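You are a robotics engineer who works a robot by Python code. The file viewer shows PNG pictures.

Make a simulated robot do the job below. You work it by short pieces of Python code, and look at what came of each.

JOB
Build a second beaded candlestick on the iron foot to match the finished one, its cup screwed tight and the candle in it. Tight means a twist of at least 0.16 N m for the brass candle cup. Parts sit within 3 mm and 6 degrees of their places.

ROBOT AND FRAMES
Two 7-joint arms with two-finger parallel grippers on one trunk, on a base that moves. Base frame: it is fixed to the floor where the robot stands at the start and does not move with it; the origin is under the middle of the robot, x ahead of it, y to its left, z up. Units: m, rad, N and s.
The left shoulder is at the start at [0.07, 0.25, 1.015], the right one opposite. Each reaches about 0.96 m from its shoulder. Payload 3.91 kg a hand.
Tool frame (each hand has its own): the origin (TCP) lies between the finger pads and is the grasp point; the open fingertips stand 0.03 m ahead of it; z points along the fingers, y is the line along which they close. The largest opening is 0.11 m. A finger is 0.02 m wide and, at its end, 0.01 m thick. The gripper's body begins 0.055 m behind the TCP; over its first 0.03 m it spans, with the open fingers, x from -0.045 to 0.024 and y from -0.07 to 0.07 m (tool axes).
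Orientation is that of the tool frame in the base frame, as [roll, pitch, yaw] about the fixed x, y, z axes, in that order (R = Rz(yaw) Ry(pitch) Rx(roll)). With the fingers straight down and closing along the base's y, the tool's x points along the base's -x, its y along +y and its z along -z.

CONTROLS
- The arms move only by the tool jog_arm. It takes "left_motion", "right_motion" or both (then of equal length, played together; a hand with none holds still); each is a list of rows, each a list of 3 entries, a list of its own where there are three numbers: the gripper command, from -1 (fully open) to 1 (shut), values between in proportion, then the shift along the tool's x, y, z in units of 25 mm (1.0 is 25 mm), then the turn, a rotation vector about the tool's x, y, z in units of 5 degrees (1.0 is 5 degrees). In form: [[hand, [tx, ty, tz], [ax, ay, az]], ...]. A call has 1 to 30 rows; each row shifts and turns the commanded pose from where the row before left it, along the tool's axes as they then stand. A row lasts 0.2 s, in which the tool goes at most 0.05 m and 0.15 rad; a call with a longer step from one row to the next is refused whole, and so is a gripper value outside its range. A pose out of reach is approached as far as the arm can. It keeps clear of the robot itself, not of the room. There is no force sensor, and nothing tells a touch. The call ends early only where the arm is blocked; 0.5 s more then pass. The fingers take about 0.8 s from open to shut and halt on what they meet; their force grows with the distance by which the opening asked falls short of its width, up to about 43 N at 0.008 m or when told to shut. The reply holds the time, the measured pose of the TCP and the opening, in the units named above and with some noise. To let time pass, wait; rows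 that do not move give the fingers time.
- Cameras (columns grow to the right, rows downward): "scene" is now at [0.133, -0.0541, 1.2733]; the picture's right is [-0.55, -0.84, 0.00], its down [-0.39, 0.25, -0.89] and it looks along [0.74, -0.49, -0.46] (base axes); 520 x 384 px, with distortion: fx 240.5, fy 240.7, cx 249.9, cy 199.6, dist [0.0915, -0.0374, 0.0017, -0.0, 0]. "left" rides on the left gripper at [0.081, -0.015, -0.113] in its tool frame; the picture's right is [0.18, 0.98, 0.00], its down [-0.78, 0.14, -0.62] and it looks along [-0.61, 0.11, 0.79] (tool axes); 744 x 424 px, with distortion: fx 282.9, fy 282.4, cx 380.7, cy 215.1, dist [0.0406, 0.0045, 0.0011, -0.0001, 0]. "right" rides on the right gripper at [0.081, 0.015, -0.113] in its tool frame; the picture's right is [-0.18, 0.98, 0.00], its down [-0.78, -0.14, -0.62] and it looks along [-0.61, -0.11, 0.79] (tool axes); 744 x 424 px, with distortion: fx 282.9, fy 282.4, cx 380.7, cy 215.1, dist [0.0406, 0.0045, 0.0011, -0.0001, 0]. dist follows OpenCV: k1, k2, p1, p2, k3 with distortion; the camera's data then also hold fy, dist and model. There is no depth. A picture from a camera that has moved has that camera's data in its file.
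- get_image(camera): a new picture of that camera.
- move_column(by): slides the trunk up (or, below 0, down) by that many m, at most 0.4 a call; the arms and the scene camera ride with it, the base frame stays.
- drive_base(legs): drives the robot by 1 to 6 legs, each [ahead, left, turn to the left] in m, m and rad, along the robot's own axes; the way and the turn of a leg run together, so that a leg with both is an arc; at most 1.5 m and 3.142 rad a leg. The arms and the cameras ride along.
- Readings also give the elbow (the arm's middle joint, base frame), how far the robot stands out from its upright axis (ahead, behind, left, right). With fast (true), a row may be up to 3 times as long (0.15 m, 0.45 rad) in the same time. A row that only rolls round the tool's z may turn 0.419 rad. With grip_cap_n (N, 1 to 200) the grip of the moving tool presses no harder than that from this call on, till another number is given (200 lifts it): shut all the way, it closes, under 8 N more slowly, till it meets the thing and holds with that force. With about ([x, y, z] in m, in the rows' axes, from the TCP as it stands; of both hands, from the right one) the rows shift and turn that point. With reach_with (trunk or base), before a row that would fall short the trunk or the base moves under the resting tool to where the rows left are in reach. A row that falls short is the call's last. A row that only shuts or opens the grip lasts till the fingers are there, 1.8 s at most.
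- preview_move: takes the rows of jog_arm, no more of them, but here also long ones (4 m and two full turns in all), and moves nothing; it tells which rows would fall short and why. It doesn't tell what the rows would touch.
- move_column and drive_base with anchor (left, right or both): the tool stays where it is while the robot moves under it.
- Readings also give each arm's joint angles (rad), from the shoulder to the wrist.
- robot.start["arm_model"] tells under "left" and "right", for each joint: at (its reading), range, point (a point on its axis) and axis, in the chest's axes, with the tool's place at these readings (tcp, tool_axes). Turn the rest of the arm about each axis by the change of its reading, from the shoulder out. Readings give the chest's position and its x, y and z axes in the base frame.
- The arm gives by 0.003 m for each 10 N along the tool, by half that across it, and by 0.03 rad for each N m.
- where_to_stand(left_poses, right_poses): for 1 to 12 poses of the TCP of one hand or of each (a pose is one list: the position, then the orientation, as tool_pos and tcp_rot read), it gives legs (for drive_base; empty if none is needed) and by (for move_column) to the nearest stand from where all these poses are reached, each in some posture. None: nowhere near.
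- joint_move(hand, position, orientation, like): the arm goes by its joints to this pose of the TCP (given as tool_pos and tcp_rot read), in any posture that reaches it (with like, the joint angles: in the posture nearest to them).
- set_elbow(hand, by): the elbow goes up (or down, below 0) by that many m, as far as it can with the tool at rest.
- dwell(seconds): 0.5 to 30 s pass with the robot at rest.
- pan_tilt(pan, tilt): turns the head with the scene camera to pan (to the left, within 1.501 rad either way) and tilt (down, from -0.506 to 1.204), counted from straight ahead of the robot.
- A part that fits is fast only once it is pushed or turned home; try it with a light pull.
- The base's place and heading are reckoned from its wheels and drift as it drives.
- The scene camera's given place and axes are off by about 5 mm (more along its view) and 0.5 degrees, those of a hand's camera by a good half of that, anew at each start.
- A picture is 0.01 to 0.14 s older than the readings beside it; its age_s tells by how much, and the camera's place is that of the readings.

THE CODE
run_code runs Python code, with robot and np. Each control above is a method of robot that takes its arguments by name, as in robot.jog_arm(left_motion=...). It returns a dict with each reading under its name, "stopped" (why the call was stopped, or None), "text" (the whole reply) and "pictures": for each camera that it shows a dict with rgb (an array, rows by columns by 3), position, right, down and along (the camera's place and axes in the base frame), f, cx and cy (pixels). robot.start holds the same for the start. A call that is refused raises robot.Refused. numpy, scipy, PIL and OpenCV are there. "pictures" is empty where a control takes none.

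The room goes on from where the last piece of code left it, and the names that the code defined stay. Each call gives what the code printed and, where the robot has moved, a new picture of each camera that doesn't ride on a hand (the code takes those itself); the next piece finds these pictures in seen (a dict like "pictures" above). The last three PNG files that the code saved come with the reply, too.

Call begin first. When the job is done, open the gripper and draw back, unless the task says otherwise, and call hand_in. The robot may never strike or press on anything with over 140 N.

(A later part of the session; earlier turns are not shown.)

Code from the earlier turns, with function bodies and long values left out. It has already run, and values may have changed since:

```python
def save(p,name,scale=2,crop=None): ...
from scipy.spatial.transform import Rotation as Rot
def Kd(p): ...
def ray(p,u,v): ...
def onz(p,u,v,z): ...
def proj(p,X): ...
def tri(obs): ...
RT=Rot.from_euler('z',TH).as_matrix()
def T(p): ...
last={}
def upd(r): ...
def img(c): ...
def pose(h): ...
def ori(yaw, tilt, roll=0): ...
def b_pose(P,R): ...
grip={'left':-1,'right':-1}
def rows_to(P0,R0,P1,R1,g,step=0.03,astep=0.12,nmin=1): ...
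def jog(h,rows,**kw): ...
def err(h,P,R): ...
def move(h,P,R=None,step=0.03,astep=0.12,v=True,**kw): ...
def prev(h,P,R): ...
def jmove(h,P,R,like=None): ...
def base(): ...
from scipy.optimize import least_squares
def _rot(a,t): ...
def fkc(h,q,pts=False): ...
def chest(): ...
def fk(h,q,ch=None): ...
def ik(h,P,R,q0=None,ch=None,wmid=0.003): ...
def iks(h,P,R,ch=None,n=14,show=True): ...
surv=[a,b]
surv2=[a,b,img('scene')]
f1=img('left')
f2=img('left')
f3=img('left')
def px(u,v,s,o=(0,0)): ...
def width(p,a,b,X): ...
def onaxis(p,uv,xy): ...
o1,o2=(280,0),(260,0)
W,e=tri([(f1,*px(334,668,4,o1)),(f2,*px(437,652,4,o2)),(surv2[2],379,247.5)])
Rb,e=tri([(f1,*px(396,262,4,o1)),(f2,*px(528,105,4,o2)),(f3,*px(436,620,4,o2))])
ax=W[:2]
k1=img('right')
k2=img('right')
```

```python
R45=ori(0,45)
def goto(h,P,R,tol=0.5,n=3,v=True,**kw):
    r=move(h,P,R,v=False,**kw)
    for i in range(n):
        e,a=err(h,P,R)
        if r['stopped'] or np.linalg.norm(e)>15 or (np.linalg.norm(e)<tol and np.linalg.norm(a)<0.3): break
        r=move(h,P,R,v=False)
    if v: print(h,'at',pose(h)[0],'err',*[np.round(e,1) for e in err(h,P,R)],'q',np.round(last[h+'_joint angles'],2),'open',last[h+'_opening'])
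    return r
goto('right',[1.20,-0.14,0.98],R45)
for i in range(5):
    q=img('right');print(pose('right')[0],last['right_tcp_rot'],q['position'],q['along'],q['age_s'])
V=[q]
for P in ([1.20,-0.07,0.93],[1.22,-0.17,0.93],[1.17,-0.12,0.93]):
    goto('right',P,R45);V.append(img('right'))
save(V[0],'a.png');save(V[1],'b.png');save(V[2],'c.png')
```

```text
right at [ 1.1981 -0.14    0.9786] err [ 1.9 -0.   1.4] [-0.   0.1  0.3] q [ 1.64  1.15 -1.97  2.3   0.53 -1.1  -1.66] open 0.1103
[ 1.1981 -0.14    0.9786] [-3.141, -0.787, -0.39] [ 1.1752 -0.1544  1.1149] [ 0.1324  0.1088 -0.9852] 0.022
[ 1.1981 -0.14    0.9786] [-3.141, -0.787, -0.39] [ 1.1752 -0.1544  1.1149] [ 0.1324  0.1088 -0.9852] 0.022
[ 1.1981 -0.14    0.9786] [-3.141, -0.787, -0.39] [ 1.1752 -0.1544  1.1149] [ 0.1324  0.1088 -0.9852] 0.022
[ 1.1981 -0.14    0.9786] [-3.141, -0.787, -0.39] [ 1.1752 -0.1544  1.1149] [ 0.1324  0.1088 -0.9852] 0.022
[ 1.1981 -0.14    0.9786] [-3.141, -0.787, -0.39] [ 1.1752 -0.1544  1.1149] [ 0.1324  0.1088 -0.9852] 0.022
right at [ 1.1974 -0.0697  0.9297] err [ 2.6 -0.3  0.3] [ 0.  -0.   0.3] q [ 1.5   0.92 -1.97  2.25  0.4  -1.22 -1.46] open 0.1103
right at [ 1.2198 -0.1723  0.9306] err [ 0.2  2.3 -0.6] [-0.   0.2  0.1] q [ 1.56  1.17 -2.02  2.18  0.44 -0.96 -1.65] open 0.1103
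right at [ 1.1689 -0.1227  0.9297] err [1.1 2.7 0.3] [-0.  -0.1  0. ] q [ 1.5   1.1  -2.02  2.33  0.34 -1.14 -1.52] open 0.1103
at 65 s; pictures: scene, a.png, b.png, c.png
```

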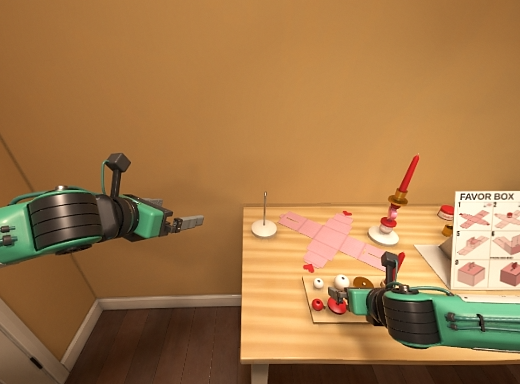

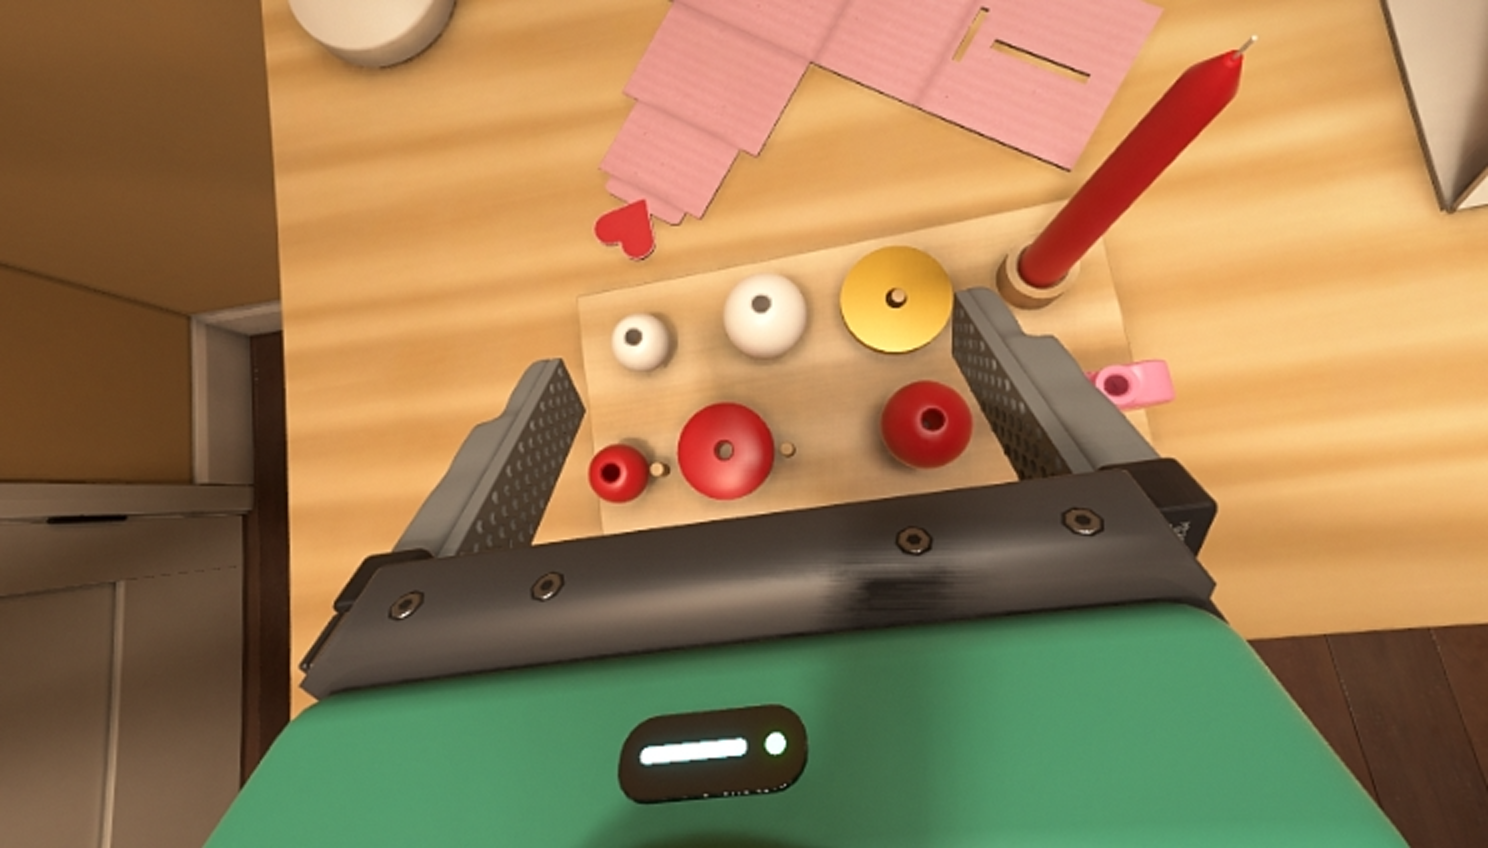

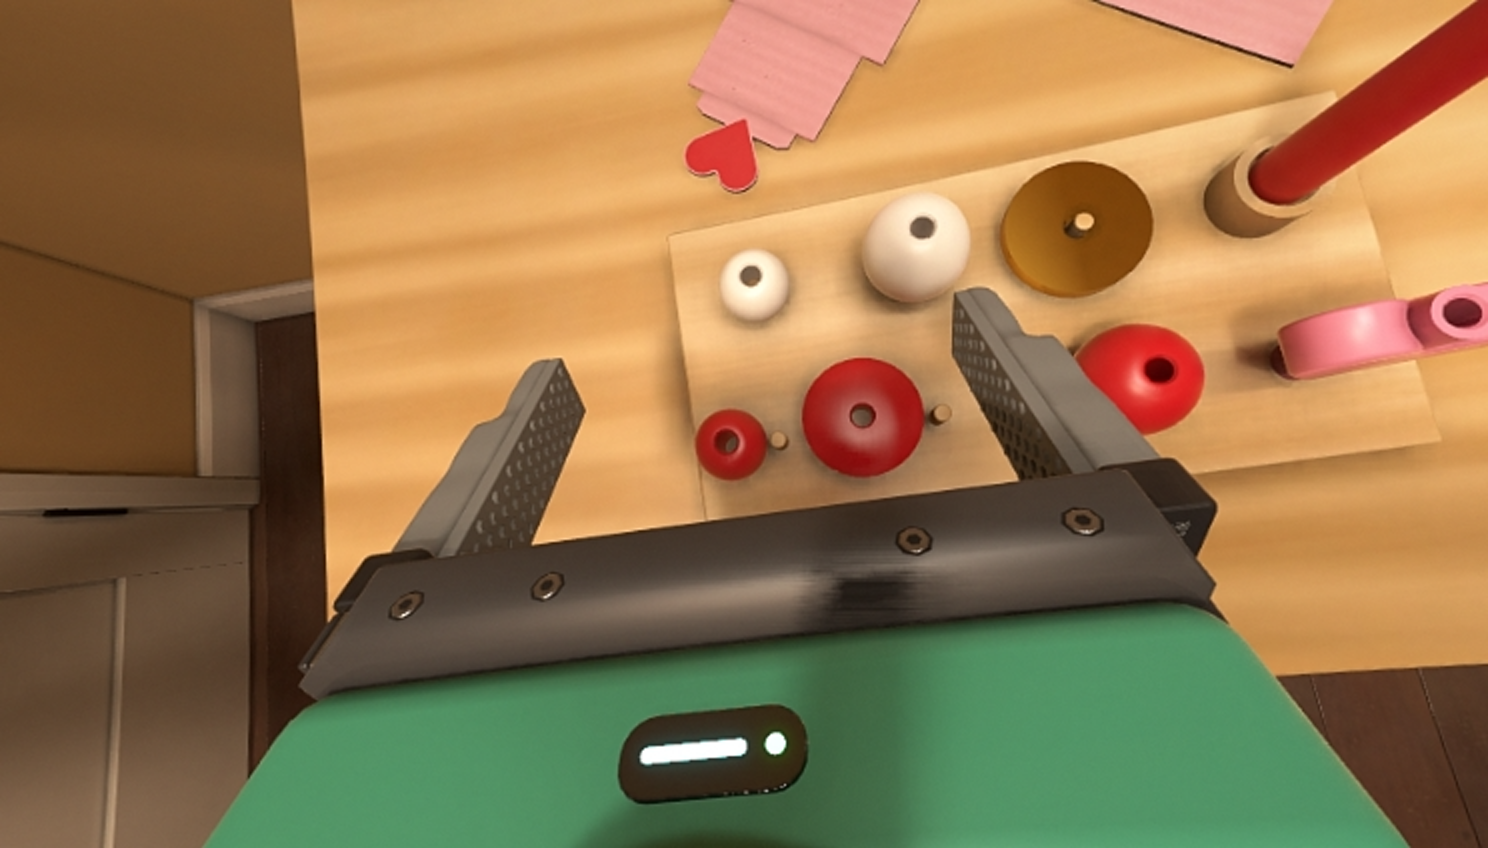

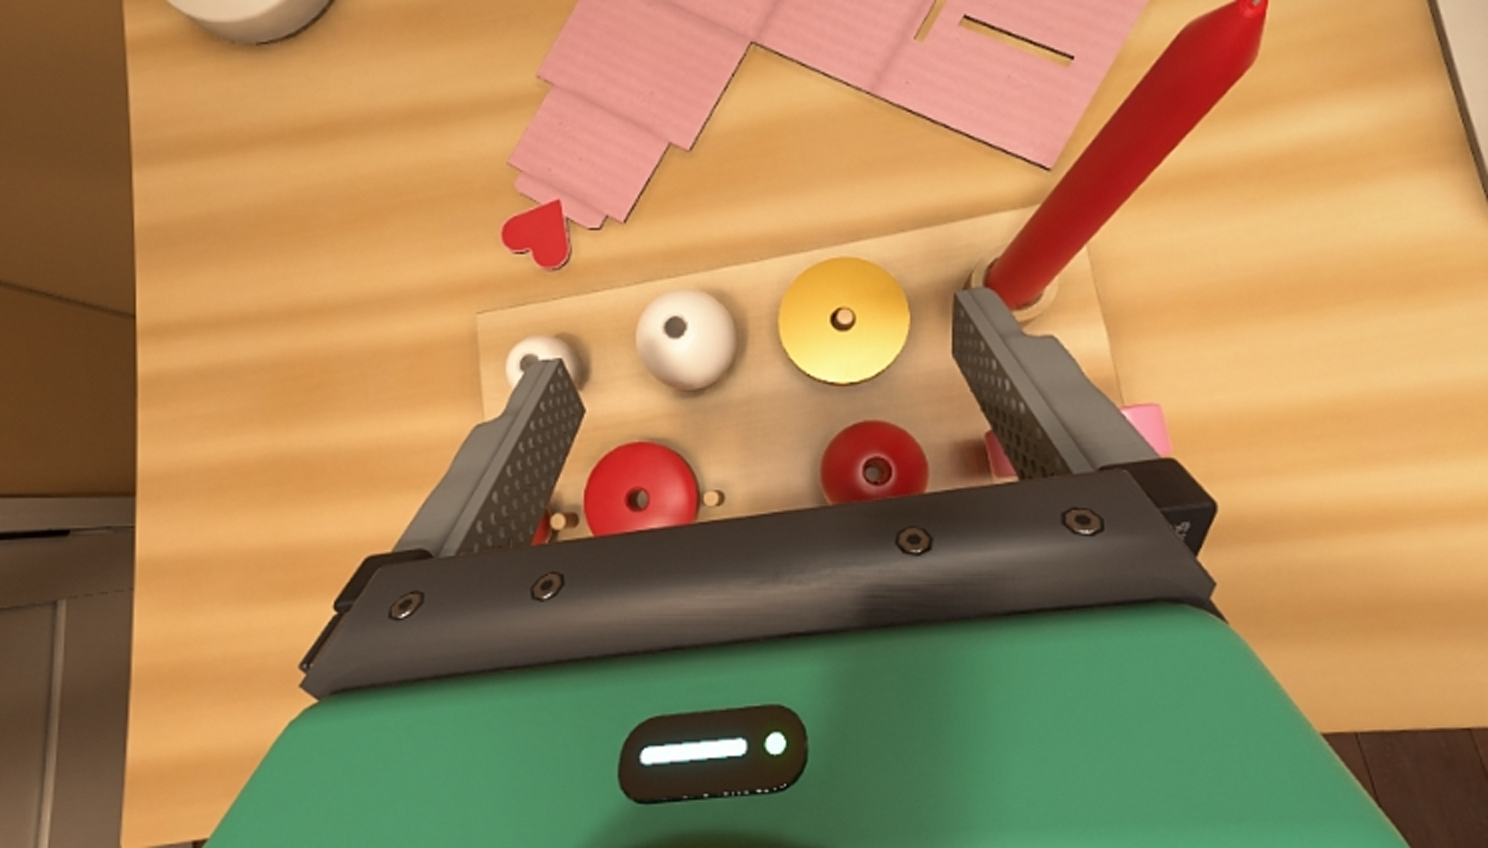

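```python
def rel(h,d,n=1,hold=0,R=None,**kw):
    R=pose(h)[1] if R is None else R
    rows=[[grip[h],list(map(float,R.T@np.array(d)/n/0.025)),[0,0,0]]]*n+[[grip[h],[0,0,0],[0,0,0]]]*hold
    return jog(h,rows,**kw)
P0=pose('right')[0].copy()
def show(t): print(t,np.round((pose('right')[0]-P0)*1000,1),np.round(err('right',P0,R45)[1],2),last['time_s'],np.round((fk('right',last['right_joint angles'])[0]-pose('right')[0])*1000,1))
show('start')
for i in range(2): upd(robot.dwell(seconds=0.5));show('dwell')
for i in range(3): rel('right',[0,0,0]);show('zero')
for i in range(5): rel('right',[0,0.001,0]);show('+1y')
for i in range(5): rel('right',[0,-0.001,0]);show('-1y')
for i in range(4): rel('right',[0.001,0,0]);show('+1x')
for i in range(4): rel('right',[-0.001,0,0]);show('-1x')
rel('right',[0,0,0.03],3);show('+30z')
upd(robot.dwell(seconds=0.5));show('dwell')
rel('right',[0,0,-0.03],3);show('-30z')
upd(robot.dwell(seconds=0.5));show('dwell')
```

```text
start [0. 0. 0.] [-0.02 -0.08  0.03] 65.1 [-3.8  1.8  1.5]
dwell [0.1 0.1 0. ] [-0.02 -0.08  0.03] 65.6 [-3.2  1.1  1.3]
dwell [0.  0.2 0. ] [-0.02 -0.08  0.03] 66.1 [-3.2  1.   1.3]
zero [0.1 0.3 0. ] [-0.02 -0.08  0.03] 66.4 [-3.3  0.9  1.3]
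zero [0.1 0.3 0. ] [-0.02 -0.08  0.03] 66.7 [-3.3  0.9  1.3]
zero [0.1 0.3 0. ] [-0.02 -0.08  0.03] 67.0 [-3.3  0.9  1.3]
+1y [0.1 0.3 0. ] [-0.02 -0.08  0.03] 67.3 [-3.3  0.9  1.3]
+1y [ 1.7  1.7 -0.8] [-0.02 -0.08  0.03] 67.8 [-3.7  0.1  2.5]
+1y [ 0.5  2.8 -0.4] [-0.02 -0.08  0.03] 68.3 [-1.8  1.8  2.9]
+1y [ 1.7  5.1 -0.4] [-0.02 -0.08  0.03] 68.8 [-3.3  1.5  3.6]
+1y [2.2 6.5 1.5] [-0.02 -0.08  0.03] 69.3 [-4.7  1.1  1.9]
-1y [0.5 5.2 0.2] [-0.02 -0.08  0.03] 69.8 [-3.5 -0.   3.1]
-1y [0.5 1.5 1. ] [-0.02 -0.08  0.03] 70.3 [-3.3  1.3  2.8]
-1y [0.6 1.1 1.7] [-0.02 -0.08  0.03] 70.8 [-3.8  1.5  0.9]
-1y [0.6 1.1 1.7] [-0.02 -0.08  0.03] 71.1 [-3.5  1.5  1.2]
-1y [ 1.2 -0.3  1. ] [-0.02 -0.08  0.03] 71.5 [-4.4  1.6  1.6]
+1x [ 2.5 -0.2  2.4] [-0.02 -0.08  0.03] 72.0 [-4.9  1.7  1.8]
+1x [ 2.  -0.1  1.3] [-0.02 -0.08  0.03] 72.4 [-3.5  2.   1.6]
+1x [ 5.3 -0.6  1.1] [-0.02 -0.08  0.03] 72.9 [-4.6  2.4  2.2]
+1x [4.9 1.9 0.8] [-0.02 -0.08  0.03] 73.4 [-3.3  0.5  1.3]
-1x [4.9 0.5 1.4] [-0.02 -0.08  0.03] 74.0 [-4.6  1.2  1.3]
-1x [2.8 0.9 0.7] [-0.02 -0.08  0.03] 74.5 [-3.6  1.   2. ]
-1x [1.1 0.9 0.4] [-0.02 -0.08  0.03] 75.1 [-3.   1.1  2.9]
-1x [0.7 1.4 1.9] [-0.02 -0.08  0.03] 75.5 [-4.2  0.   2.4]
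+30z [ 0.7 -1.3 30.6] [-0.02 -0.08  0.03] 76.6 [-4.3  1.1  2.5]
dwell [ 0.9 -1.4 30.5] [-0.02 -0.08  0.03] 77.1 [-4.2  1.1  2.8]
-30z [ 0.3 -1.6  0.9] [-0.02 -0.08  0.03] 78.0 [-3.   2.4  2.6]
dwell [ 0.2 -1.4  1.3] [-0.02 -0.08  0.03] 78.5 [-2.9  2.2  2.2]
at 79 s; pictures: scene
```

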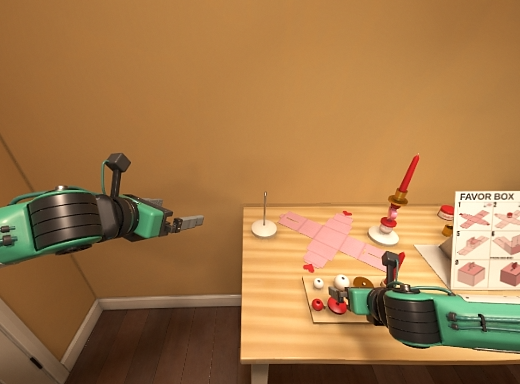

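```python
cmd={}
def sync(h,n=3):
    # estimate the commanded pose from a few small to-and-fro steps
    R=pose(h)[1];Ps=[]
    for i in range(n):
        rel(h,[0,0,0.003],R=R);Ps.append(pose(h)[0]-[0,0,0.003]);rel(h,[0,0,-0.003],R=R);Ps.append(pose(h)[0])
    cmd[h]=(np.mean(Ps,0),pose(h)[1])
def go(h,P,R=None,step=0.03,astep=0.12,v=True,hold=0,**kw):
    P0,R0=cmd[h]; R=R0 if R is None else R; P=np.array(P,float)
    rows=rows_to(P0,R0,P,R,grip[h],step,astep)+[[float(grip[h]),[0,0,0],[0,0,0]]]*hold
    r=jog(h,rows,**kw); cmd[h]=(P,R)
    e,a=err(h,P,R); bad=bool(r['stopped']) or np.linalg.norm(e)>8 or np.linalg.norm(a)>2.5
    if v or bad: print(h,'cmd',P,'cmd-meas',np.round(e,1),np.round(a,1),'q',np.round(last[h+'_joint angles'],2),'open',last[h+'_opening'])
    if bad:
        print(r['text'][:400]); raise RuntimeError('move off')
    return r
def by(h,d,**kw): return go(h,cmd[h][0]+np.array(d),**kw)
def setgrip(h,w=None,g=None,n=1,**kw):
    grip[h]=float(g if g is not None else 1-2*w/0.11)
    r=jog(h,[[grip[h],[0,0,0],[0,0,0]]]*n,**kw);print(h,'opening',last[h+'_opening']);return r
sync('right');print(cmd['right'])
for q in V:
    P,R=q['poses']['right'];print(R.T@(q['position']-P),R.T@q['along'])
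def h2(u,v): return px(u,v,2)
pts={'LW':[(761,304),(923,227),(676,327)],'SW':[(633,337),(750,275.5),None],'disc':[(725,450),(862,415),(638,498)],'SR':[(610,473),(727,442),None],'LR':[(932,418),(1159,370),(876,471)],'panpeg':[(898,296),(1084,221),(845,317)],'heart':[(1116,385),(1462,312),None],'rackBL':[(578,297),(667,236),(476,313)],'paper':[(1071,170),(1294,66),(1050,169)],'peg1':[(657,469),(778,440),(558,521)],'peg2':[(787,449),(941,412),(712,497)],
'LWc':[(765,316),(916,248),(686,340)],'SRc':[(618,473),(730,444),None],'panc':[(896,298),(1078,226),(844,320)],'discc':[(726,451),(863,417),(641,498)]}
X={}
for k,l in pts.items():
    X[k],e=tri([(V[i],*h2(*uv)) for i,uv in enumerate(l) if uv]);print(k,X[k],e)
print('LW',width(V[0],h2(724,316),h2(807,316),X['LWc']),'SW',width(V[0],h2(611,342),h2(671,342),X['SW']-[0,0,.014]),'SR',width(V[1],h2(695,444),h2(766,444),X['SRc']),'LR',width(V[2],h2(821,472),h2(928,472),X['LR']-[0,0,.019]),'disc',width(V[1],h2(802,417),h2(924,417),X['discc']),'pan',width(V[2],h2(778,320),h2(910,320),X['panc']),'hole',width(V[2],h2(664,327),h2(688,327),X['LW']))
```

```text
(array([ 1.1695, -0.1234,  0.9304]), array([[ 0.7081, -0.0006,  0.7061],
       [-0.0007, -1.    , -0.0001],
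       [ 0.7061, -0.0004, -0.7081]]))
[ 0.0805  0.0145 -0.1124] [-0.6046 -0.109   0.789 ]
[ 0.0795  0.0138 -0.1114] [-0.6047 -0.1102  0.7888]
[ 0.0805  0.0146 -0.1115] [-0.6056 -0.1102  0.7881]
[ 0.0817  0.0146 -0.1111] [-0.606  -0.1095  0.788 ]
LW [ 1.2744 -0.1326  0.8461] [array([-0.2, -0.3]), array([-0. , -0.1]), array([0.2, 0.5])]
SW [ 1.2736 -0.0613  0.8314] [array([-0., -0.]), array([0. , 0.1])]
disc [ 1.208  -0.1003  0.819 ] [array([-0.5, -0.3]), array([ 0.1, -0.2]), array([0.5, 0.4])]
SR [ 1.2027 -0.0429  0.8353] [array([-0.,  0.]), array([-0.,  0.])]
LR [ 1.2053 -0.2041  0.8453] [array([-0.3,  0.3]), array([-0. , -0.6]), array([0.4, 0.1])]
panpeg [ 1.2755 -0.2027  0.8197] [array([-0.1, -0.3]), array([0., 0.]), array([0.1, 0.4])]
heart [ 1.2062 -0.2754  0.8643] [array([-0. , -0.2]), array([0.1, 0.3])]
rackBL [ 1.3128 -0.0209  0.8048] [array([-0.9, -0. ]), array([ 0.3, -0.5]), array([0.8, 0.5])]
paper [ 1.3376 -0.3088  0.7951] [array([-0.5, -0.2]), array([ 0.1, -0.6]), array([0.6, 0.7])]
peg1 [ 1.2026 -0.0628  0.8205] [array([-0.3,  0.1]), array([-0. , -0.5]), array([0.4, 0.4])]
peg2 [ 1.2042 -0.1333  0.8172] [array([-0.3, -0.6]), array([0.1, 0.3]), array([0.3, 0.4])]
LWc [ 1.2738 -0.1323  0.8289] [array([-0.3, -0.2]), array([ 0. , -0.3]), array([0.4, 0.4])]
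SRc [ 1.2035 -0.0416  0.8208] [array([-0. ,  0.1]), array([-0. , -0.1])]
panc [ 1.2759 -0.2023  0.8149] [array([-0. , -0.1]), array([-0. , -0.1]), array([0.1, 0.2])]
discc [ 1.2077 -0.1006  0.8163] [array([-0.2, -0.3]), array([-0.2, -0.4]), array([0.4, 0.7])]
LW 0.04343856218914165 SW 0.03254410856671173 SR 0.031075417825637025 LR 0.0432966484447835 disc 0.05198145293960841 pan 0.058614975356463185 hole 0.009737010687811935
at 82 s; pictures: scene
```

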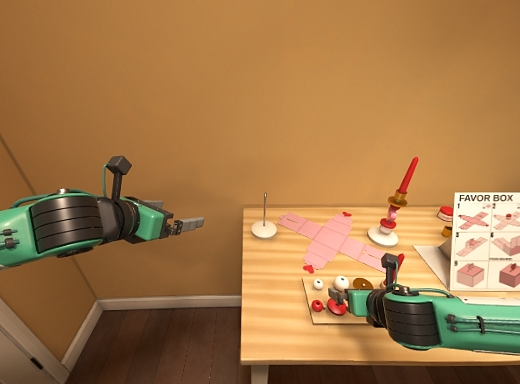

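```python
def shot(c):
    q=img(c);q['cmd']={h:cmd[h] for h in cmd};return q
go('right',[1.18,-0.12,0.96],R45)
CV=[]
for P,R in [([1.20,-0.10,0.95],R45),([1.18,-0.05,0.95],ori(-25,30)),([1.22,-0.06,0.93],ori(-30,50)),([1.25,-0.12,0.95],ori(0,65)),([1.22,-0.14,0.95],ori(30,50)),([1.19,-0.14,0.94],ori(25,25)),([1.17,-0.12,0.90],ori(0,15)),([1.18,-0.12,0.92],ori(0,40,20)),([1.20,-0.12,0.92],ori(0,40,-20)),([1.22,-0.11,0.91],R45)]:
    go('right',P,R,hold=1);q=shot('right');CV.append(q);print('   ',np.round(R.T@(q['position']-P)*1000,1),np.round(R.T@q['along'],4))
def sheet(ims,name,cols=3,s=1):
    ims=[(i['rgb'] if isinstance(i,dict) else i) for i in ims]
    while len(ims)%cols: ims.append(np.zeros_like(ims[0]))
    save(np.vstack([np.hstack(ims[i:i+cols]) for i in range(0,len(ims),cols)]),name,s)
sheet([q['rgb'][:290] for q in CV],'a.png',2)
```

```text
right cmd [ 1.18 -0.12  0.96] cmd-meas [-0.8 -1.1  1.8] [ 0.  -0.2  0. ] q [ 1.52  1.11 -1.95  2.33  0.43 -1.16 -1.58] open 0.1103
right cmd [ 1.2  -0.1   0.95] cmd-meas [ 0.5 -1.9  0.9] [-0.  -0.1 -0.1] q [ 1.5   1.02 -1.93  2.26  0.43 -1.17 -1.55] open 0.1103
    [  79.6   11.6 -110.5] [-0.6067 -0.1099  0.7873]
right cmd [ 1.18 -0.05  0.95] cmd-meas [-0.1 -2.4  0.3] [-0.1 -0.1  0.1] q [ 1.33  0.68 -1.88  2.25  0.21 -1.88 -1.1 ] open 0.1103
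    [  78.3   12.1 -113.3] [-0.6061 -0.1096  0.7878]
right cmd [ 1.22 -0.06  0.93] cmd-meas [-2.2 -2.7  0.4] [-0.3  0.3  0.2] q [ 1.33  0.72 -1.71  2.08  0.6  -1.65 -1.19] open 0.1103
    [  79.    12.  -111.5] [-0.603  -0.1168  0.7891]
right cmd [ 1.25 -0.12  0.95] cmd-meas [-1.1 -2.7  1.6] [-0.1  0.3  0.1] q [ 1.44  0.97 -1.67  2.    1.01 -1.2  -2.  ] open 0.1103
    [  80.6   12.2 -110.6] [-0.6017 -0.1112  0.7909]
right cmd [ 1.22 -0.14  0.95] cmd-meas [-1.3 -2.9 -0.2] [-0.3  0.   0.3] q [ 1.38  1.22 -1.7   2.11  0.97 -0.71 -2.54] open 0.1103
    [  82.8   12.8 -111.5] [-0.6044 -0.1123  0.7888]
right cmd [ 1.19 -0.14  0.94] cmd-meas [-0.1 -2.3  0.5] [-0.2  0.  -0. ] q [ 0.89  1.33 -1.45  2.22 -0.15 -0.49 -1.7 ] open 0.1103
    [  80.4   12.9 -112.6] [-0.6062 -0.1115  0.7875]
right cmd [ 1.17 -0.12  0.9 ] cmd-meas [-0.8  0.2  1.1] [-0.1 -0.1  0.4] q [ 0.64  1.09 -1.43  2.24 -0.59 -1.17 -1.4 ] open 0.1103
    [  78.4   15.6 -110.8] [-0.6055 -0.1075  0.7885]
right cmd [ 1.18 -0.12  0.92] cmd-meas [-0.2 -1.6  0.2] [-0.1  0.   0.2] q [ 0.8   1.1  -1.28  2.3   0.2  -1.2  -1.42] open 0.1103
    [  80.1   13.2 -113.5] [-0.6045 -0.1104  0.789 ]
right cmd [ 1.2  -0.12  0.92] cmd-meas [-0.  -2.1  1.3] [-0.2 -0.  -0.1] q [ 0.96  1.09 -1.43  2.24  0.23 -1.16 -2.08] open 0.1103
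    [  80.8   13.9 -111.7] [-0.605  -0.1116  0.7884]
right cmd [ 1.22 -0.11  0.91] cmd-meas [-0.9 -2.3  0.1] [-0.4 -0.1  0.1] q [ 0.93  1.02 -1.34  2.16  0.36 -1.18 -1.83] open 0.1103
    [  79.9   13.5 -110.7] [-0.6054 -0.1177  0.7872]
at 98 s; pictures: scene, a.png
```

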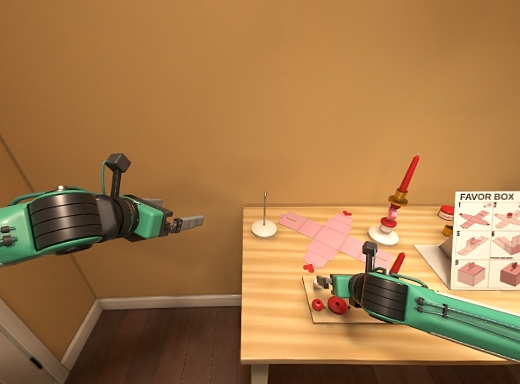

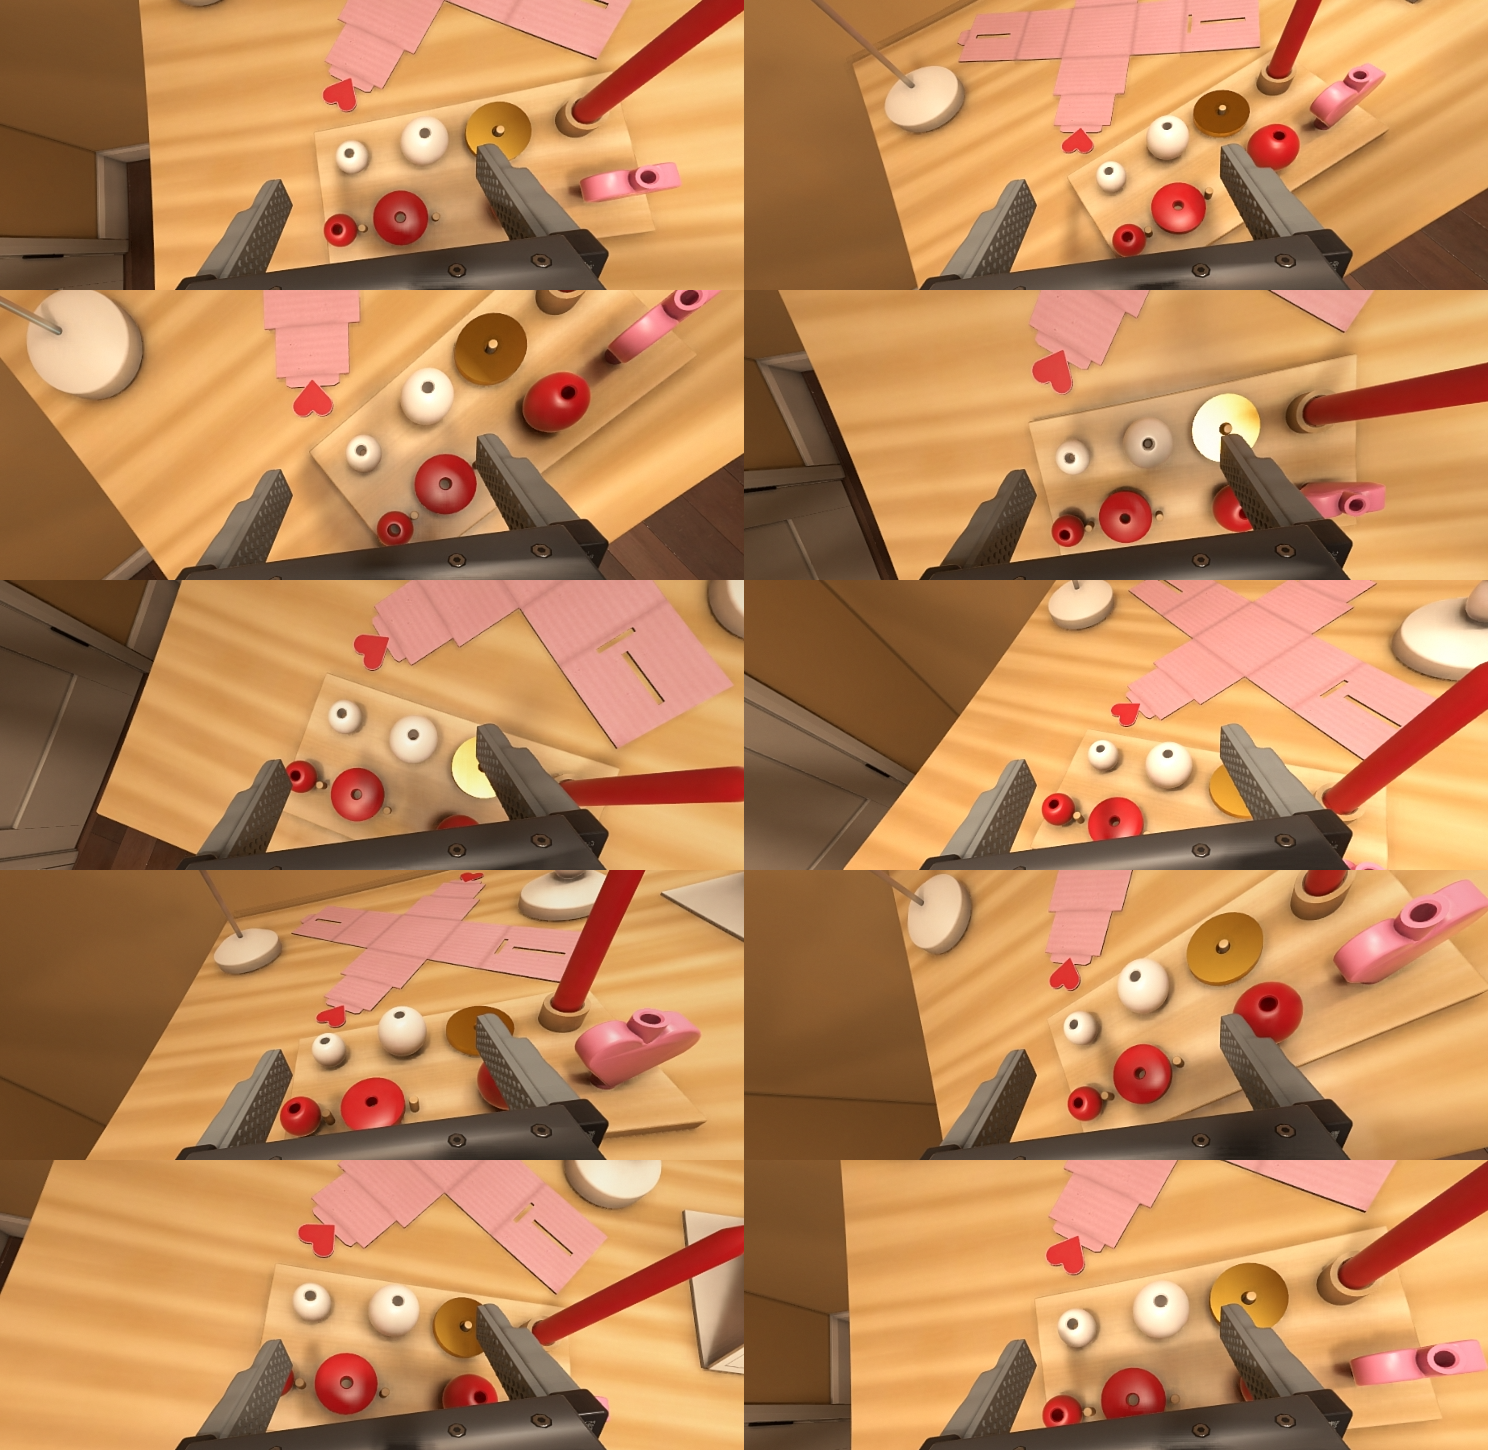

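```python
from scipy.ndimage import map_coordinates
def edges(p,pts,nrm,L=4,minG=8):
    im=p['rgb'].astype(np.float32);s=np.arange(-L,L+.01,.25)
    S=pts[:,None,:]+nrm[:,None,:]*s[None,:,None]
    v=np.stack([map_coordinates(im[...,c],[S[...,1],S[...,0]],order=3,mode='nearest') for c in range(3)],-1)
    g=np.linalg.norm(v[:,4:]-v[:,:-4],axis=-1);ss=s[2:-2]
    i=np.clip(g.argmax(1),1,len(ss)-2);k=np.arange(len(pts))
    a,b,c=g[k,i-1],g[k,i],g[k,i+1];d=ss[i]+.25*np.clip((a-c)/(2*(a-2*b+c)-1e-9),-1,1)
    ok=(b>minG)&(i>1)&(i<len(ss)-2)&(pts[:,0]>2)&(pts[:,1]>2)&(pts[:,0]<im.shape[1]-3)&(pts[:,1]<im.shape[0]-3)
    return pts+nrm*d[:,None],ok,d
def circ3(p,C,r,kind,n=48):
    a=np.arange(n)*2*np.pi/n;C=np.array(C)
    if kind=='h': return C+r*np.stack([np.cos(a),np.sin(a),0*a],1)
    w=C-p['position'];D=np.linalg.norm(w);w/=D;u=np.cross(w,p['down']);u/=np.linalg.norm(u);v=np.cross(w,u)
    return C-w*r*r/D+r*np.sqrt(1-(r/D)**2)*(np.outer(np.cos(a),u)+np.outer(np.sin(a),v))
def outline(p,C,r,kind,n=48):
    uv=proj(p,circ3(p,C,r,kind,n));t=np.roll(uv,-1,0)-np.roll(uv,1,0);nr=np.stack([t[:,1],-t[:,0]],1);nr/=np.linalg.norm(nr,axis=1)[:,None]
    if np.mean(np.sum(nr*(uv-uv.mean(0)),1))<0: nr=-nr
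    return uv,nr
def fitc(p,C,r,kind='h',Ls=(5,3,2),mask=None,uv0=None):
    uv,nr=outline(p,C,r,kind);c=proj(p,C)[0];x=np.zeros(3)
    if uv0 is not None: x[:2]=np.array(uv0)-c
    for L in Ls:
        cur=uv+x[:2]+nr*x[2];E,ok,d=edges(p,cur,nr,L)
        if mask is not None: ok&=mask(cur)
        if ok.sum()<10: return None
        A=np.c_[nr,np.ones(len(nr))][ok]
        s=least_squares(lambda y:A@y-d[ok],np.zeros(3),loss='cauchy',f_scale=.3);x+=s.x
    res=A@s.x-d[ok]
    return c+x[:2],x[2],np.mean(np.abs(res)<.45)*ok.mean()
F={'LW':(X['LW'],.0047,'h'),'SW':(X['SW']+[0,0,.003],.0047,'h'),'disc':(X['disc'],.0047,'h'),'SR':(X['SR'],.0047,'h'),'LR':(X['LR'],.0047,'h'),'heart':(X['heart'],.0047,'h'),
'LWc':(X['LW']-[0,0,.020],.0212,'s'),'SWc':(X['SW']-[0,0,.012],.0155,'s'),'SRc':(X['SRc'],.0155,'s'),'LRc':(X['LR']-[0,0,.020],.0212,'s'),'panpeg':(X['panpeg'],.0033,'h')}
AV=V+CV;obs=[]
for i,q in enumerate(AV):
    s=''
    for k,(C,r,kind) in F.items():
        f=fitc(q,C,r,kind)
        if f and f[2]>.66 and abs(f[1])<1.3: obs.append((i,k,f[0]));s+=f' {k}:{f[1]:.1f}/{f[2]:.2f}'
    print(i,s)
def mkcam(q,P,R):
    c=dict(q);c['position']=P;c['right'],c['down'],c['along']=R.T;return c
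def camR(q): return np.stack([q['right'],q['down'],q['along']],1)
def corr(q,x,src='cam',h='right'):
    if src=='cam': P,R=q['position'],camR(q)
    else:
        Pt,Rt=q['poses'][h] if src=='meas' else q['cmd'][h];P,R=Pt+Rt@HE[h][0],Rt@HE[h][1]
    return mkcam(q,P+R@x[:3],R@Rot.from_rotvec(x[3:6]).as_matrix())
HE={'right':(np.mean([q['poses']['right'][1].T@(q['position']-q['poses']['right'][0]) for q in AV],0),Rot.from_matrix([q['poses']['right'][1].T@camR(q) for q in AV]).mean().as_matrix())}
print(HE)
ks=list(F)
for src in('cam','meas','cmd'):
    ob=[o for o in obs if o[0]>=4]
    def f(x):
        cs={i:corr(AV[i],x,src) for i in range(4,len(AV))}
        return np.r_[np.concatenate([proj(cs[i],x[6+3*ks.index(k):9+3*ks.index(k)])[0]-uv for i,k,uv in ob]),x[:3]/.003*.3,x[3:6]/.005*.3]
    s=least_squares(f,np.r_[np.zeros(6),np.concatenate([F[k][0] for k in ks])],loss='soft_l1',f_scale=.5,x_scale=.001)
    print(src,'rms',np.sqrt(np.mean(s.fun[:-6]**2)),np.median(np.abs(s.fun)),s.x[:3]*1000,np.degrees(s.x[3:6]));print({k:s.x[6+3*i:9+3*i] for i,k in enumerate(ks)})
```

```text
0  LW:-0.1/1.00 SW:-0.1/1.00 disc:0.9/0.88 SR:0.3/0.98 LR:0.8/1.00 heart:-0.1/1.00 LWc:0.2/0.77 SWc:-0.4/0.88 SRc:0.3/0.92 LRc:0.5/0.98 panpeg:-0.1/0.96
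1  LW:-0.1/0.96 SW:-0.1/1.00 disc:1.1/1.00 SR:0.9/0.98 LR:0.0/0.98 heart:-0.2/1.00 LWc:1.1/0.67 SWc:-0.3/0.94 SRc:0.2/0.94 panpeg:0.3/1.00
2  LW:-0.1/1.00 disc:1.1/0.79 LR:1.1/1.00 LWc:0.8/0.79 panpeg:0.1/0.98
3  LW:-0.2/1.00 SW:-0.2/1.00 disc:1.0/0.92 SR:0.2/0.88 heart:-0.2/1.00 LWc:0.8/0.67 SWc:-0.4/0.73 SRc:0.4/0.77 panpeg:0.4/1.00
4  LW:-0.1/0.96 SW:-0.1/1.00 disc:1.0/1.00 SR:0.7/0.90 heart:-0.3/1.00 LWc:-0.2/0.77 SWc:-0.2/0.69 SRc:0.3/0.96 panpeg:0.2/1.00
5  LW:-0.2/1.00 SW:-0.2/1.00 SR:0.5/0.81 LR:-0.1/0.98 heart:-0.3/1.00 LWc:0.7/0.71 SWc:-0.7/0.81 SRc:0.1/0.77 LRc:0.5/0.73 panpeg:0.2/1.00
6  LW:-0.1/0.96 SW:-0.1/1.00 disc:1.1/1.00 SR:0.9/1.00 LR:-0.1/1.00 heart:-0.2/0.71 SRc:0.1/0.75 LRc:1.2/0.90 panpeg:0.4/1.00
7  LW:0.4/0.77 SW:-0.1/0.98 disc:0.7/1.00 SR:0.6/0.96 heart:-0.2/1.00 SWc:-0.5/0.85 SRc:0.5/0.85
8  LW:-0.1/1.00 SW:-0.0/1.00 disc:1.0/1.00 SR:0.3/0.94 LWc:0.4/0.81 SWc:-0.3/0.73 SRc:0.4/0.73
9  LW:-0.2/1.00 SW:-0.2/1.00 disc:0.6/0.81 SR:-0.0/1.00 heart:-0.2/1.00 LWc:0.8/0.67 SWc:-0.6/0.85 SRc:0.3/0.87
10  LW:-0.2/1.00 SW:-0.3/1.00 disc:0.0/0.83 SR:-0.2/1.00 LWc:1.1/0.67 SRc:0.3/0.79
11  LW:-0.1/1.00 SW:-0.2/1.00 SR:-0.0/1.00 heart:-0.1/1.00 LWc:1.1/0.73 SWc:-0.6/0.79 SRc:0.4/0.90 panpeg:0.3/1.00
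12  LW:-0.2/1.00 SW:-0.2/0.96 disc:1.1/1.00 LR:0.1/0.88 SWc:-0.2/0.79 panpeg:0.3/1.00
13  LW:-0.0/0.92 SW:-0.1/1.00 disc:1.2/0.79 SR:0.9/0.75 heart:-0.2/1.00 SWc:0.4/0.69 panpeg:0.3/1.00
{'right': (array([ 0.0802,  0.0146, -0.1122]), array([[-0.1778, -0.7757, -0.6055],
       [ 0.9841, -0.1402, -0.1094],
       [-0.0001, -0.6153,  0.7883]]))}
cam rms 0.7356992270553893 0.36050925878018747 [-0.548  -1.5694 -3.6114] [-0.1369  0.601  -0.0474]
{'LW': array([ 1.2744, -0.1345,  0.8504]), 'SW': array([ 1.2731, -0.0643,  0.8367]), 'disc': array([ 1.208 , -0.1028,  0.8241]), 'SR': array([ 1.2033, -0.0449,  0.837 ]), 'LR': array([ 1.2059, -0.2073,  0.8489]), 'heart': array([ 1.2068, -0.2774,  0.8697]), 'LWc': array([ 1.2748, -0.1347,  0.8308]), 'SWc': array([ 1.2726, -0.0646,  0.8271]), 'SRc': array([ 1.2036, -0.045 ,  0.8247]), 'LRc': array([ 1.2055, -0.2061,  0.8314]), 'panpeg': array([ 1.276 , -0.2051,  0.8244])}
meas rms 0.5986392691697776 0.3478241104190687 [ 2.1003 -0.6456 -2.7743] [0.0029 0.0846 0.4248]
{'LW': array([ 1.2734, -0.1354,  0.8506]), 'SW': array([ 1.2727, -0.0654,  0.8371]), 'disc': array([ 1.2075, -0.103 ,  0.8245]), 'SR': array([ 1.2034, -0.0457,  0.8375]), 'LR': array([ 1.2042, -0.2048,  0.8518]), 'heart': array([ 1.2048, -0.275 ,  0.8711]), 'LWc': array([ 1.2739, -0.1355,  0.8311]), 'SWc': array([ 1.2721, -0.0655,  0.8276]), 'SRc': array([ 1.2036, -0.0457,  0.8253]), 'LRc': array([ 1.2044, -0.2048,  0.8331]), 'panpeg': array([ 1.2742, -0.2052,  0.8246])}
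cmd rms 0.891153384447668 0.48621727742514054 [-0.3254 -3.7089  2.611 ] [-0.1844  0.3876  0.2651]
{'LW': array([ 1.273 , -0.1356,  0.8533]), 'SW': array([ 1.272 , -0.068 ,  0.8397]), 'disc': array([ 1.2089, -0.1048,  0.8276]), 'SR': array([ 1.2046, -0.0489,  0.8397]), 'LR': array([ 1.2057, -0.2014,  0.8584]), 'heart': array([ 1.2075, -0.2713,  0.8744]), 'LWc': array([ 1.2737, -0.1356,  0.834 ]), 'SWc': array([ 1.2717, -0.0685,  0.8308]), 'SRc': array([ 1.2047, -0.0491,  0.8282]), 'LRc': array([ 1.2058, -0.2016,  0.8405]), 'panpeg': array([ 1.2737, -0.203 ,  0.8299])}
at 98 s; pictures: none, as the robot has not moved
```

```python
for q in AV:
    P,R=q['poses']['right'];print(np.round((R.T@(q['position']-P)-HE['right'][0])*1000,1),np.round(np.degrees(Rot.from_matrix(HE['right'][1].T@R.T@camR(q)).as_rotvec()),2),q['age_s'])
ob=[o for o in obs if o[1] not in('LWc','SWc','LRc')]
ks=sorted(set(o[1] for o in ob));nv=len(AV);nk=len(ks)
for src in('cam','meas'):
    def f(x):
        cs=[corr(AV[i],x[:6]+x[6+3*nk+6*i:12+3*nk+6*i],src) for i in range(nv)]
        n=x[6+3*nk:].reshape(-1,6)
        return np.r_[np.concatenate([proj(cs[i],x[6+3*ks.index(k):9+3*ks.index(k)])[0]-uv for i,k,uv in ob])/.15,x[:3]/.002,x[3:6]/.004,(n/[.0008,.0008,.0008,.002,.002,.002]).ravel()]
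    s=least_squares(f,np.r_[np.zeros(6),np.concatenate([F[k][0] for k in ks]),np.zeros(6*nv)],loss='soft_l1',f_scale=2,x_scale=.001)
    cov=np.linalg.inv(s.jac.T@s.jac)
    print(src,'cost',s.cost,'px',np.sqrt(np.mean(s.fun[:2*len(ob)]**2))*.15,s.x[:3]*1000,np.degrees(s.x[3:6]),'sd',np.sqrt(np.diag(cov))[:6]*1000);print({k:s.x[6+3*i:9+3*i] for i,k in enumerate(ks)})
    n=s.x[6+3*nk:].reshape(-1,6);print(np.round(np.c_[n[:,:3]*1000,np.degrees(n[:,3:])],2))
    globals()['sol_'+src]=s.x.copy()
```

```text
[ 0.2 -0.1 -0.2] [0.06 0.01 0.11] 0.022
[-0.7 -0.7  0.8] [ 0.05 -0.05 -0.04] 0.025
[0.3 0.1 0.6] [-0.02 -0.05 -0.1 ] 0.045
[1.4 0.  1.1] [-0.03 -0.   -0.  ] 0.015
[ 0.1 -1.2  1.2] [ 0.06 -0.01  0.12] 0.036
[-1.5 -0.3 -0.6] [0.07 0.01 0.01] 0.022
[-1.1  0.1  0.1] [ 0.01 -0.06  0.05] 0.023
[ 0.5  0.1 -0. ] [-0.01 -0.01 -0.  ] 0.042
[ 0.8 -0.3 -0.6] [-0.12  0.08 -0.02] 0.044
[ 0.4 -0.1 -1.5] [-0.15  0.07  0.07] 0.046
[-1.2  1.2  0.3] [ 0.07 -0.05 -0.05] 0.014
[ 0.6 -0.1 -1.5] [-0.02  0.01 -0.02] 0.016
[ 0.9  1.  -0.3] [0.01 0.11 0.01] 0.018
[-1.   0.4  0.6] [ 0.02 -0.07 -0.12] 0.019
cam cost 42.675939527517116 px 0.08853670095594497 [ 0.3823 -1.4014 -1.3991] [-0.0104  0.4155  0.2205] sd [0.911  0.9019 1.5203 2.4068 2.1713 3.0487]
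{'LR': array([ 1.2056, -0.2061,  0.8488]), 'LW': array([ 1.2746, -0.135 ,  0.8494]), 'SR': array([ 1.2042, -0.0454,  0.8359]), 'SRc': array([ 1.2044, -0.0454,  0.8237]), 'SW': array([ 1.2736, -0.065 ,  0.8357]), 'disc': array([ 1.2085, -0.103 ,  0.8232]), 'heart': array([ 1.2066, -0.2762,  0.869 ]), 'panpeg': array([ 1.2754, -0.2048,  0.8241])}
[[-0.72 -0.01  0.09  0.03  0.04 -0.11]
 [ 0.66 -0.53 -0.14 -0.   -0.03 -0.05]
 [ 0.03  0.43 -0.13 -0.03  0.02 -0.04]
 [-0.34  0.9   0.54 -0.06  0.01  0.06]
 [ 0.59  0.2  -0.32  0.01  0.02  0.01]
 [-0.31  0.14 -0.77  0.06 -0.03  0.07]
 [ 0.37 -0.46 -0.43 -0.04 -0.03 -0.09]
 [-0.46 -0.35 -0.27  0.07  0.13 -0.01]
 [ 0.12  0.46  0.43 -0.03  0.03  0.08]
 [ 0.7  -0.95  0.23  0.06  0.04  0.09]
 [-1.2   0.29 -0.48 -0.08 -0.06  0.04]
 [ 0.42 -0.72  1.09  0.01 -0.01  0.  ]
 [-0.14  0.4   0.11 -0.06 -0.11  0.  ]
 [ 0.17 -0.09 -0.06  0.06  0.06 -0.01]]
meas cost 43.669305333455654 px 0.08961378880636224 [ 0.6635 -1.4141 -1.5118] [-0.0578  0.2906  0.2765] sd [0.9034 0.9077 1.5316 2.4302 2.1321 3.1455]
{'LR': array([ 1.2052, -0.2055,  0.8499]), 'LW': array([ 1.2738, -0.1348,  0.8504]), 'SR': array([ 1.2039, -0.0455,  0.8371]), 'SRc': array([ 1.2041, -0.0454,  0.825 ]), 'SW': array([ 1.273 , -0.0651,  0.8369]), 'disc': array([ 1.2081, -0.1029,  0.8244]), 'heart': array([ 1.206 , -0.2751,  0.87  ]), 'panpeg': array([ 1.2746, -0.2042,  0.8252])}
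[[-0.71 -0.04  0.12  0.07  0.04 -0.01]
 [ 0.26 -0.56  0.73  0.   -0.09 -0.08]
 [-0.31  0.22  0.31 -0.02 -0.01 -0.12]
 [-0.58 -0.6   0.58 -0.03 -0.01  0.03]
 [-0.16 -0.35  0.56  0.07 -0.05  0.11]
 [-0.11  0.8  -0.66  0.02  0.01  0.09]
 [ 0.79  0.08  0.03 -0.1  -0.03 -0.03]
 [-0.44 -0.21 -0.32  0.06  0.14 -0.02]
 [-0.15  0.7  -0.07 -0.05  0.    0.04]
 [ 0.57 -0.18 -1.05  0.    0.06  0.16]
 [-0.34  0.17  0.03 -0.05 -0.    0.02]
 [ 0.08 -0.35 -0.51 -0.02 -0.01 -0.02]
 [ 0.82 -0.1  -0.92 -0.01 -0.02  0.01]
 [ 0.5   0.28  0.77  0.04  0.03 -0.1 ]]
at 98 s; pictures: none, as the robot has not moved
```

```python
CX={'right':(sol_cam[:6]+sol_meas[:6])/2,'left':np.zeros(6)}
LV=[f1,f2,f3,surv[1],surv2[1]]
HE['left']=(np.mean([q['poses']['left'][1].T@(q['position']-q['poses']['left'][0]) for q in LV],0),Rot.from_matrix([q['poses']['left'][1].T@camR(q) for q in LV]).mean().as_matrix())
def cal(q,h):
    a,b=corr(q,CX[h],'cam',h),corr(q,CX[h],'meas',h)
    c=mkcam(q,(a['position']+b['position'])/2,Rot.from_matrix([camR(a),camR(b)]).mean().as_matrix())
    Rh=HE[h][1]@Rot.from_rotvec(CX[h][3:]).as_matrix();Rt=camR(c)@Rh.T
    c['tool']=(c['position']-Rt@(HE[h][0]+HE[h][1]@CX[h][:3]),Rt);c['raw']=q;return c
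def snap(h): return cal(shot(h),h)
# shift the tracked command by the mean residual seen
cmd['right']=(cmd['right'][0]+np.array([.0006,.002,-.0006]),Rot.from_rotvec(np.radians([.18,0,-.1])).as_matrix()@cmd['right'][1])
sync('left',2)
setgrip('left',w=0.01)
iks('left',[1.53,0.24,0.96],ori(-50,0))
go('left',[1.40,0.33,1.05],ori(-45,10))
go('right',[1.28,-0.08,1.02],R45)
go('right',[1.45,0.05,1.05],R45)
RV=[]
for P in ([1.50,0.086,1.04],[1.49,0.13,1.02],[1.49,0.04,1.02],[1.47,0.086,0.98]):
    go('right',P,R45,hold=1);RV.append(snap('right'))
sheet([q['rgb'][:290,150:600] for q in RV],'a.png',2,1.7)
```

```text
left opening 0.0093
   [ 0.93  0.25 -0.76  0.8  -0.76  0.56 -1.68] margin 0.65 elbow [1.05 0.49 1.  ]
   [ 1.35  0.34 -1.95  0.8  -2.17 -0.61  0.66] margin 0.62 elbow [1.1  0.52 1.12]
   [ 0.83 -0.   -0.03  0.8  -1.6   0.84 -1.5 ] margin 0.40 elbow [1.04 0.4  0.96]
   [ 1.5  -0.27  2.45  0.8   2.7   1.27 -2.26] margin 0.11 elbow [1.12 0.31 1.17]
left cmd [1.4  0.33 1.05] cmd-meas [ 1.9 -0.6 -0.1] [ 0.2 -0.2  0.2] q [ 1.36  0.9  -1.61  1.64  0.72  0.03 -2.44] open 0.0093
right cmd [ 1.28 -0.08  1.02] cmd-meas [ 0.9  0.4 -1.2] [-0.3 -0.1 -0.1] q [ 1.19  0.92 -1.27  2.1   0.65 -1.34 -1.96] open 0.1103
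right cmd [1.45 0.05 1.05] cmd-meas [-2.   0.2  0.9] [ 0.3 -0.  -0. ] q [ 1.34  0.4  -1.29  1.44  0.68 -1.29 -2.12] open 0.1103
right cmd [1.5   0.086 1.04 ] cmd-meas [-0.9 -0.5 -0.2] [ 0.3 -0.  -0. ] q [ 1.36  0.25 -1.3   1.17  0.67 -1.2  -2.19] open 0.1103
right cmd [1.49 0.13 1.02] cmd-meas [ 0.1 -0.3  0.1] [ 0.3 -0.1 -0.1] q [ 1.34  0.18 -1.32  1.15  0.62 -1.21 -2.13] open 0.1103
right cmd [1.49 0.04 1.02] cmd-meas [-0.6  1.7 -0.8] [ 0.2  0.  -0.1] q [ 1.32  0.37 -1.29  1.28  0.67 -1.18 -2.2 ] open 0.1103
right cmd [1.47  0.086 0.98 ] cmd-meas [ 1.5  1.3 -2.9] [ 0.3  0.  -0.1] q [ 1.27  0.3  -1.32  1.3   0.59 -1.19 -2.1 ] open 0.1103
at 112 s; pictures: scene, a.png
```

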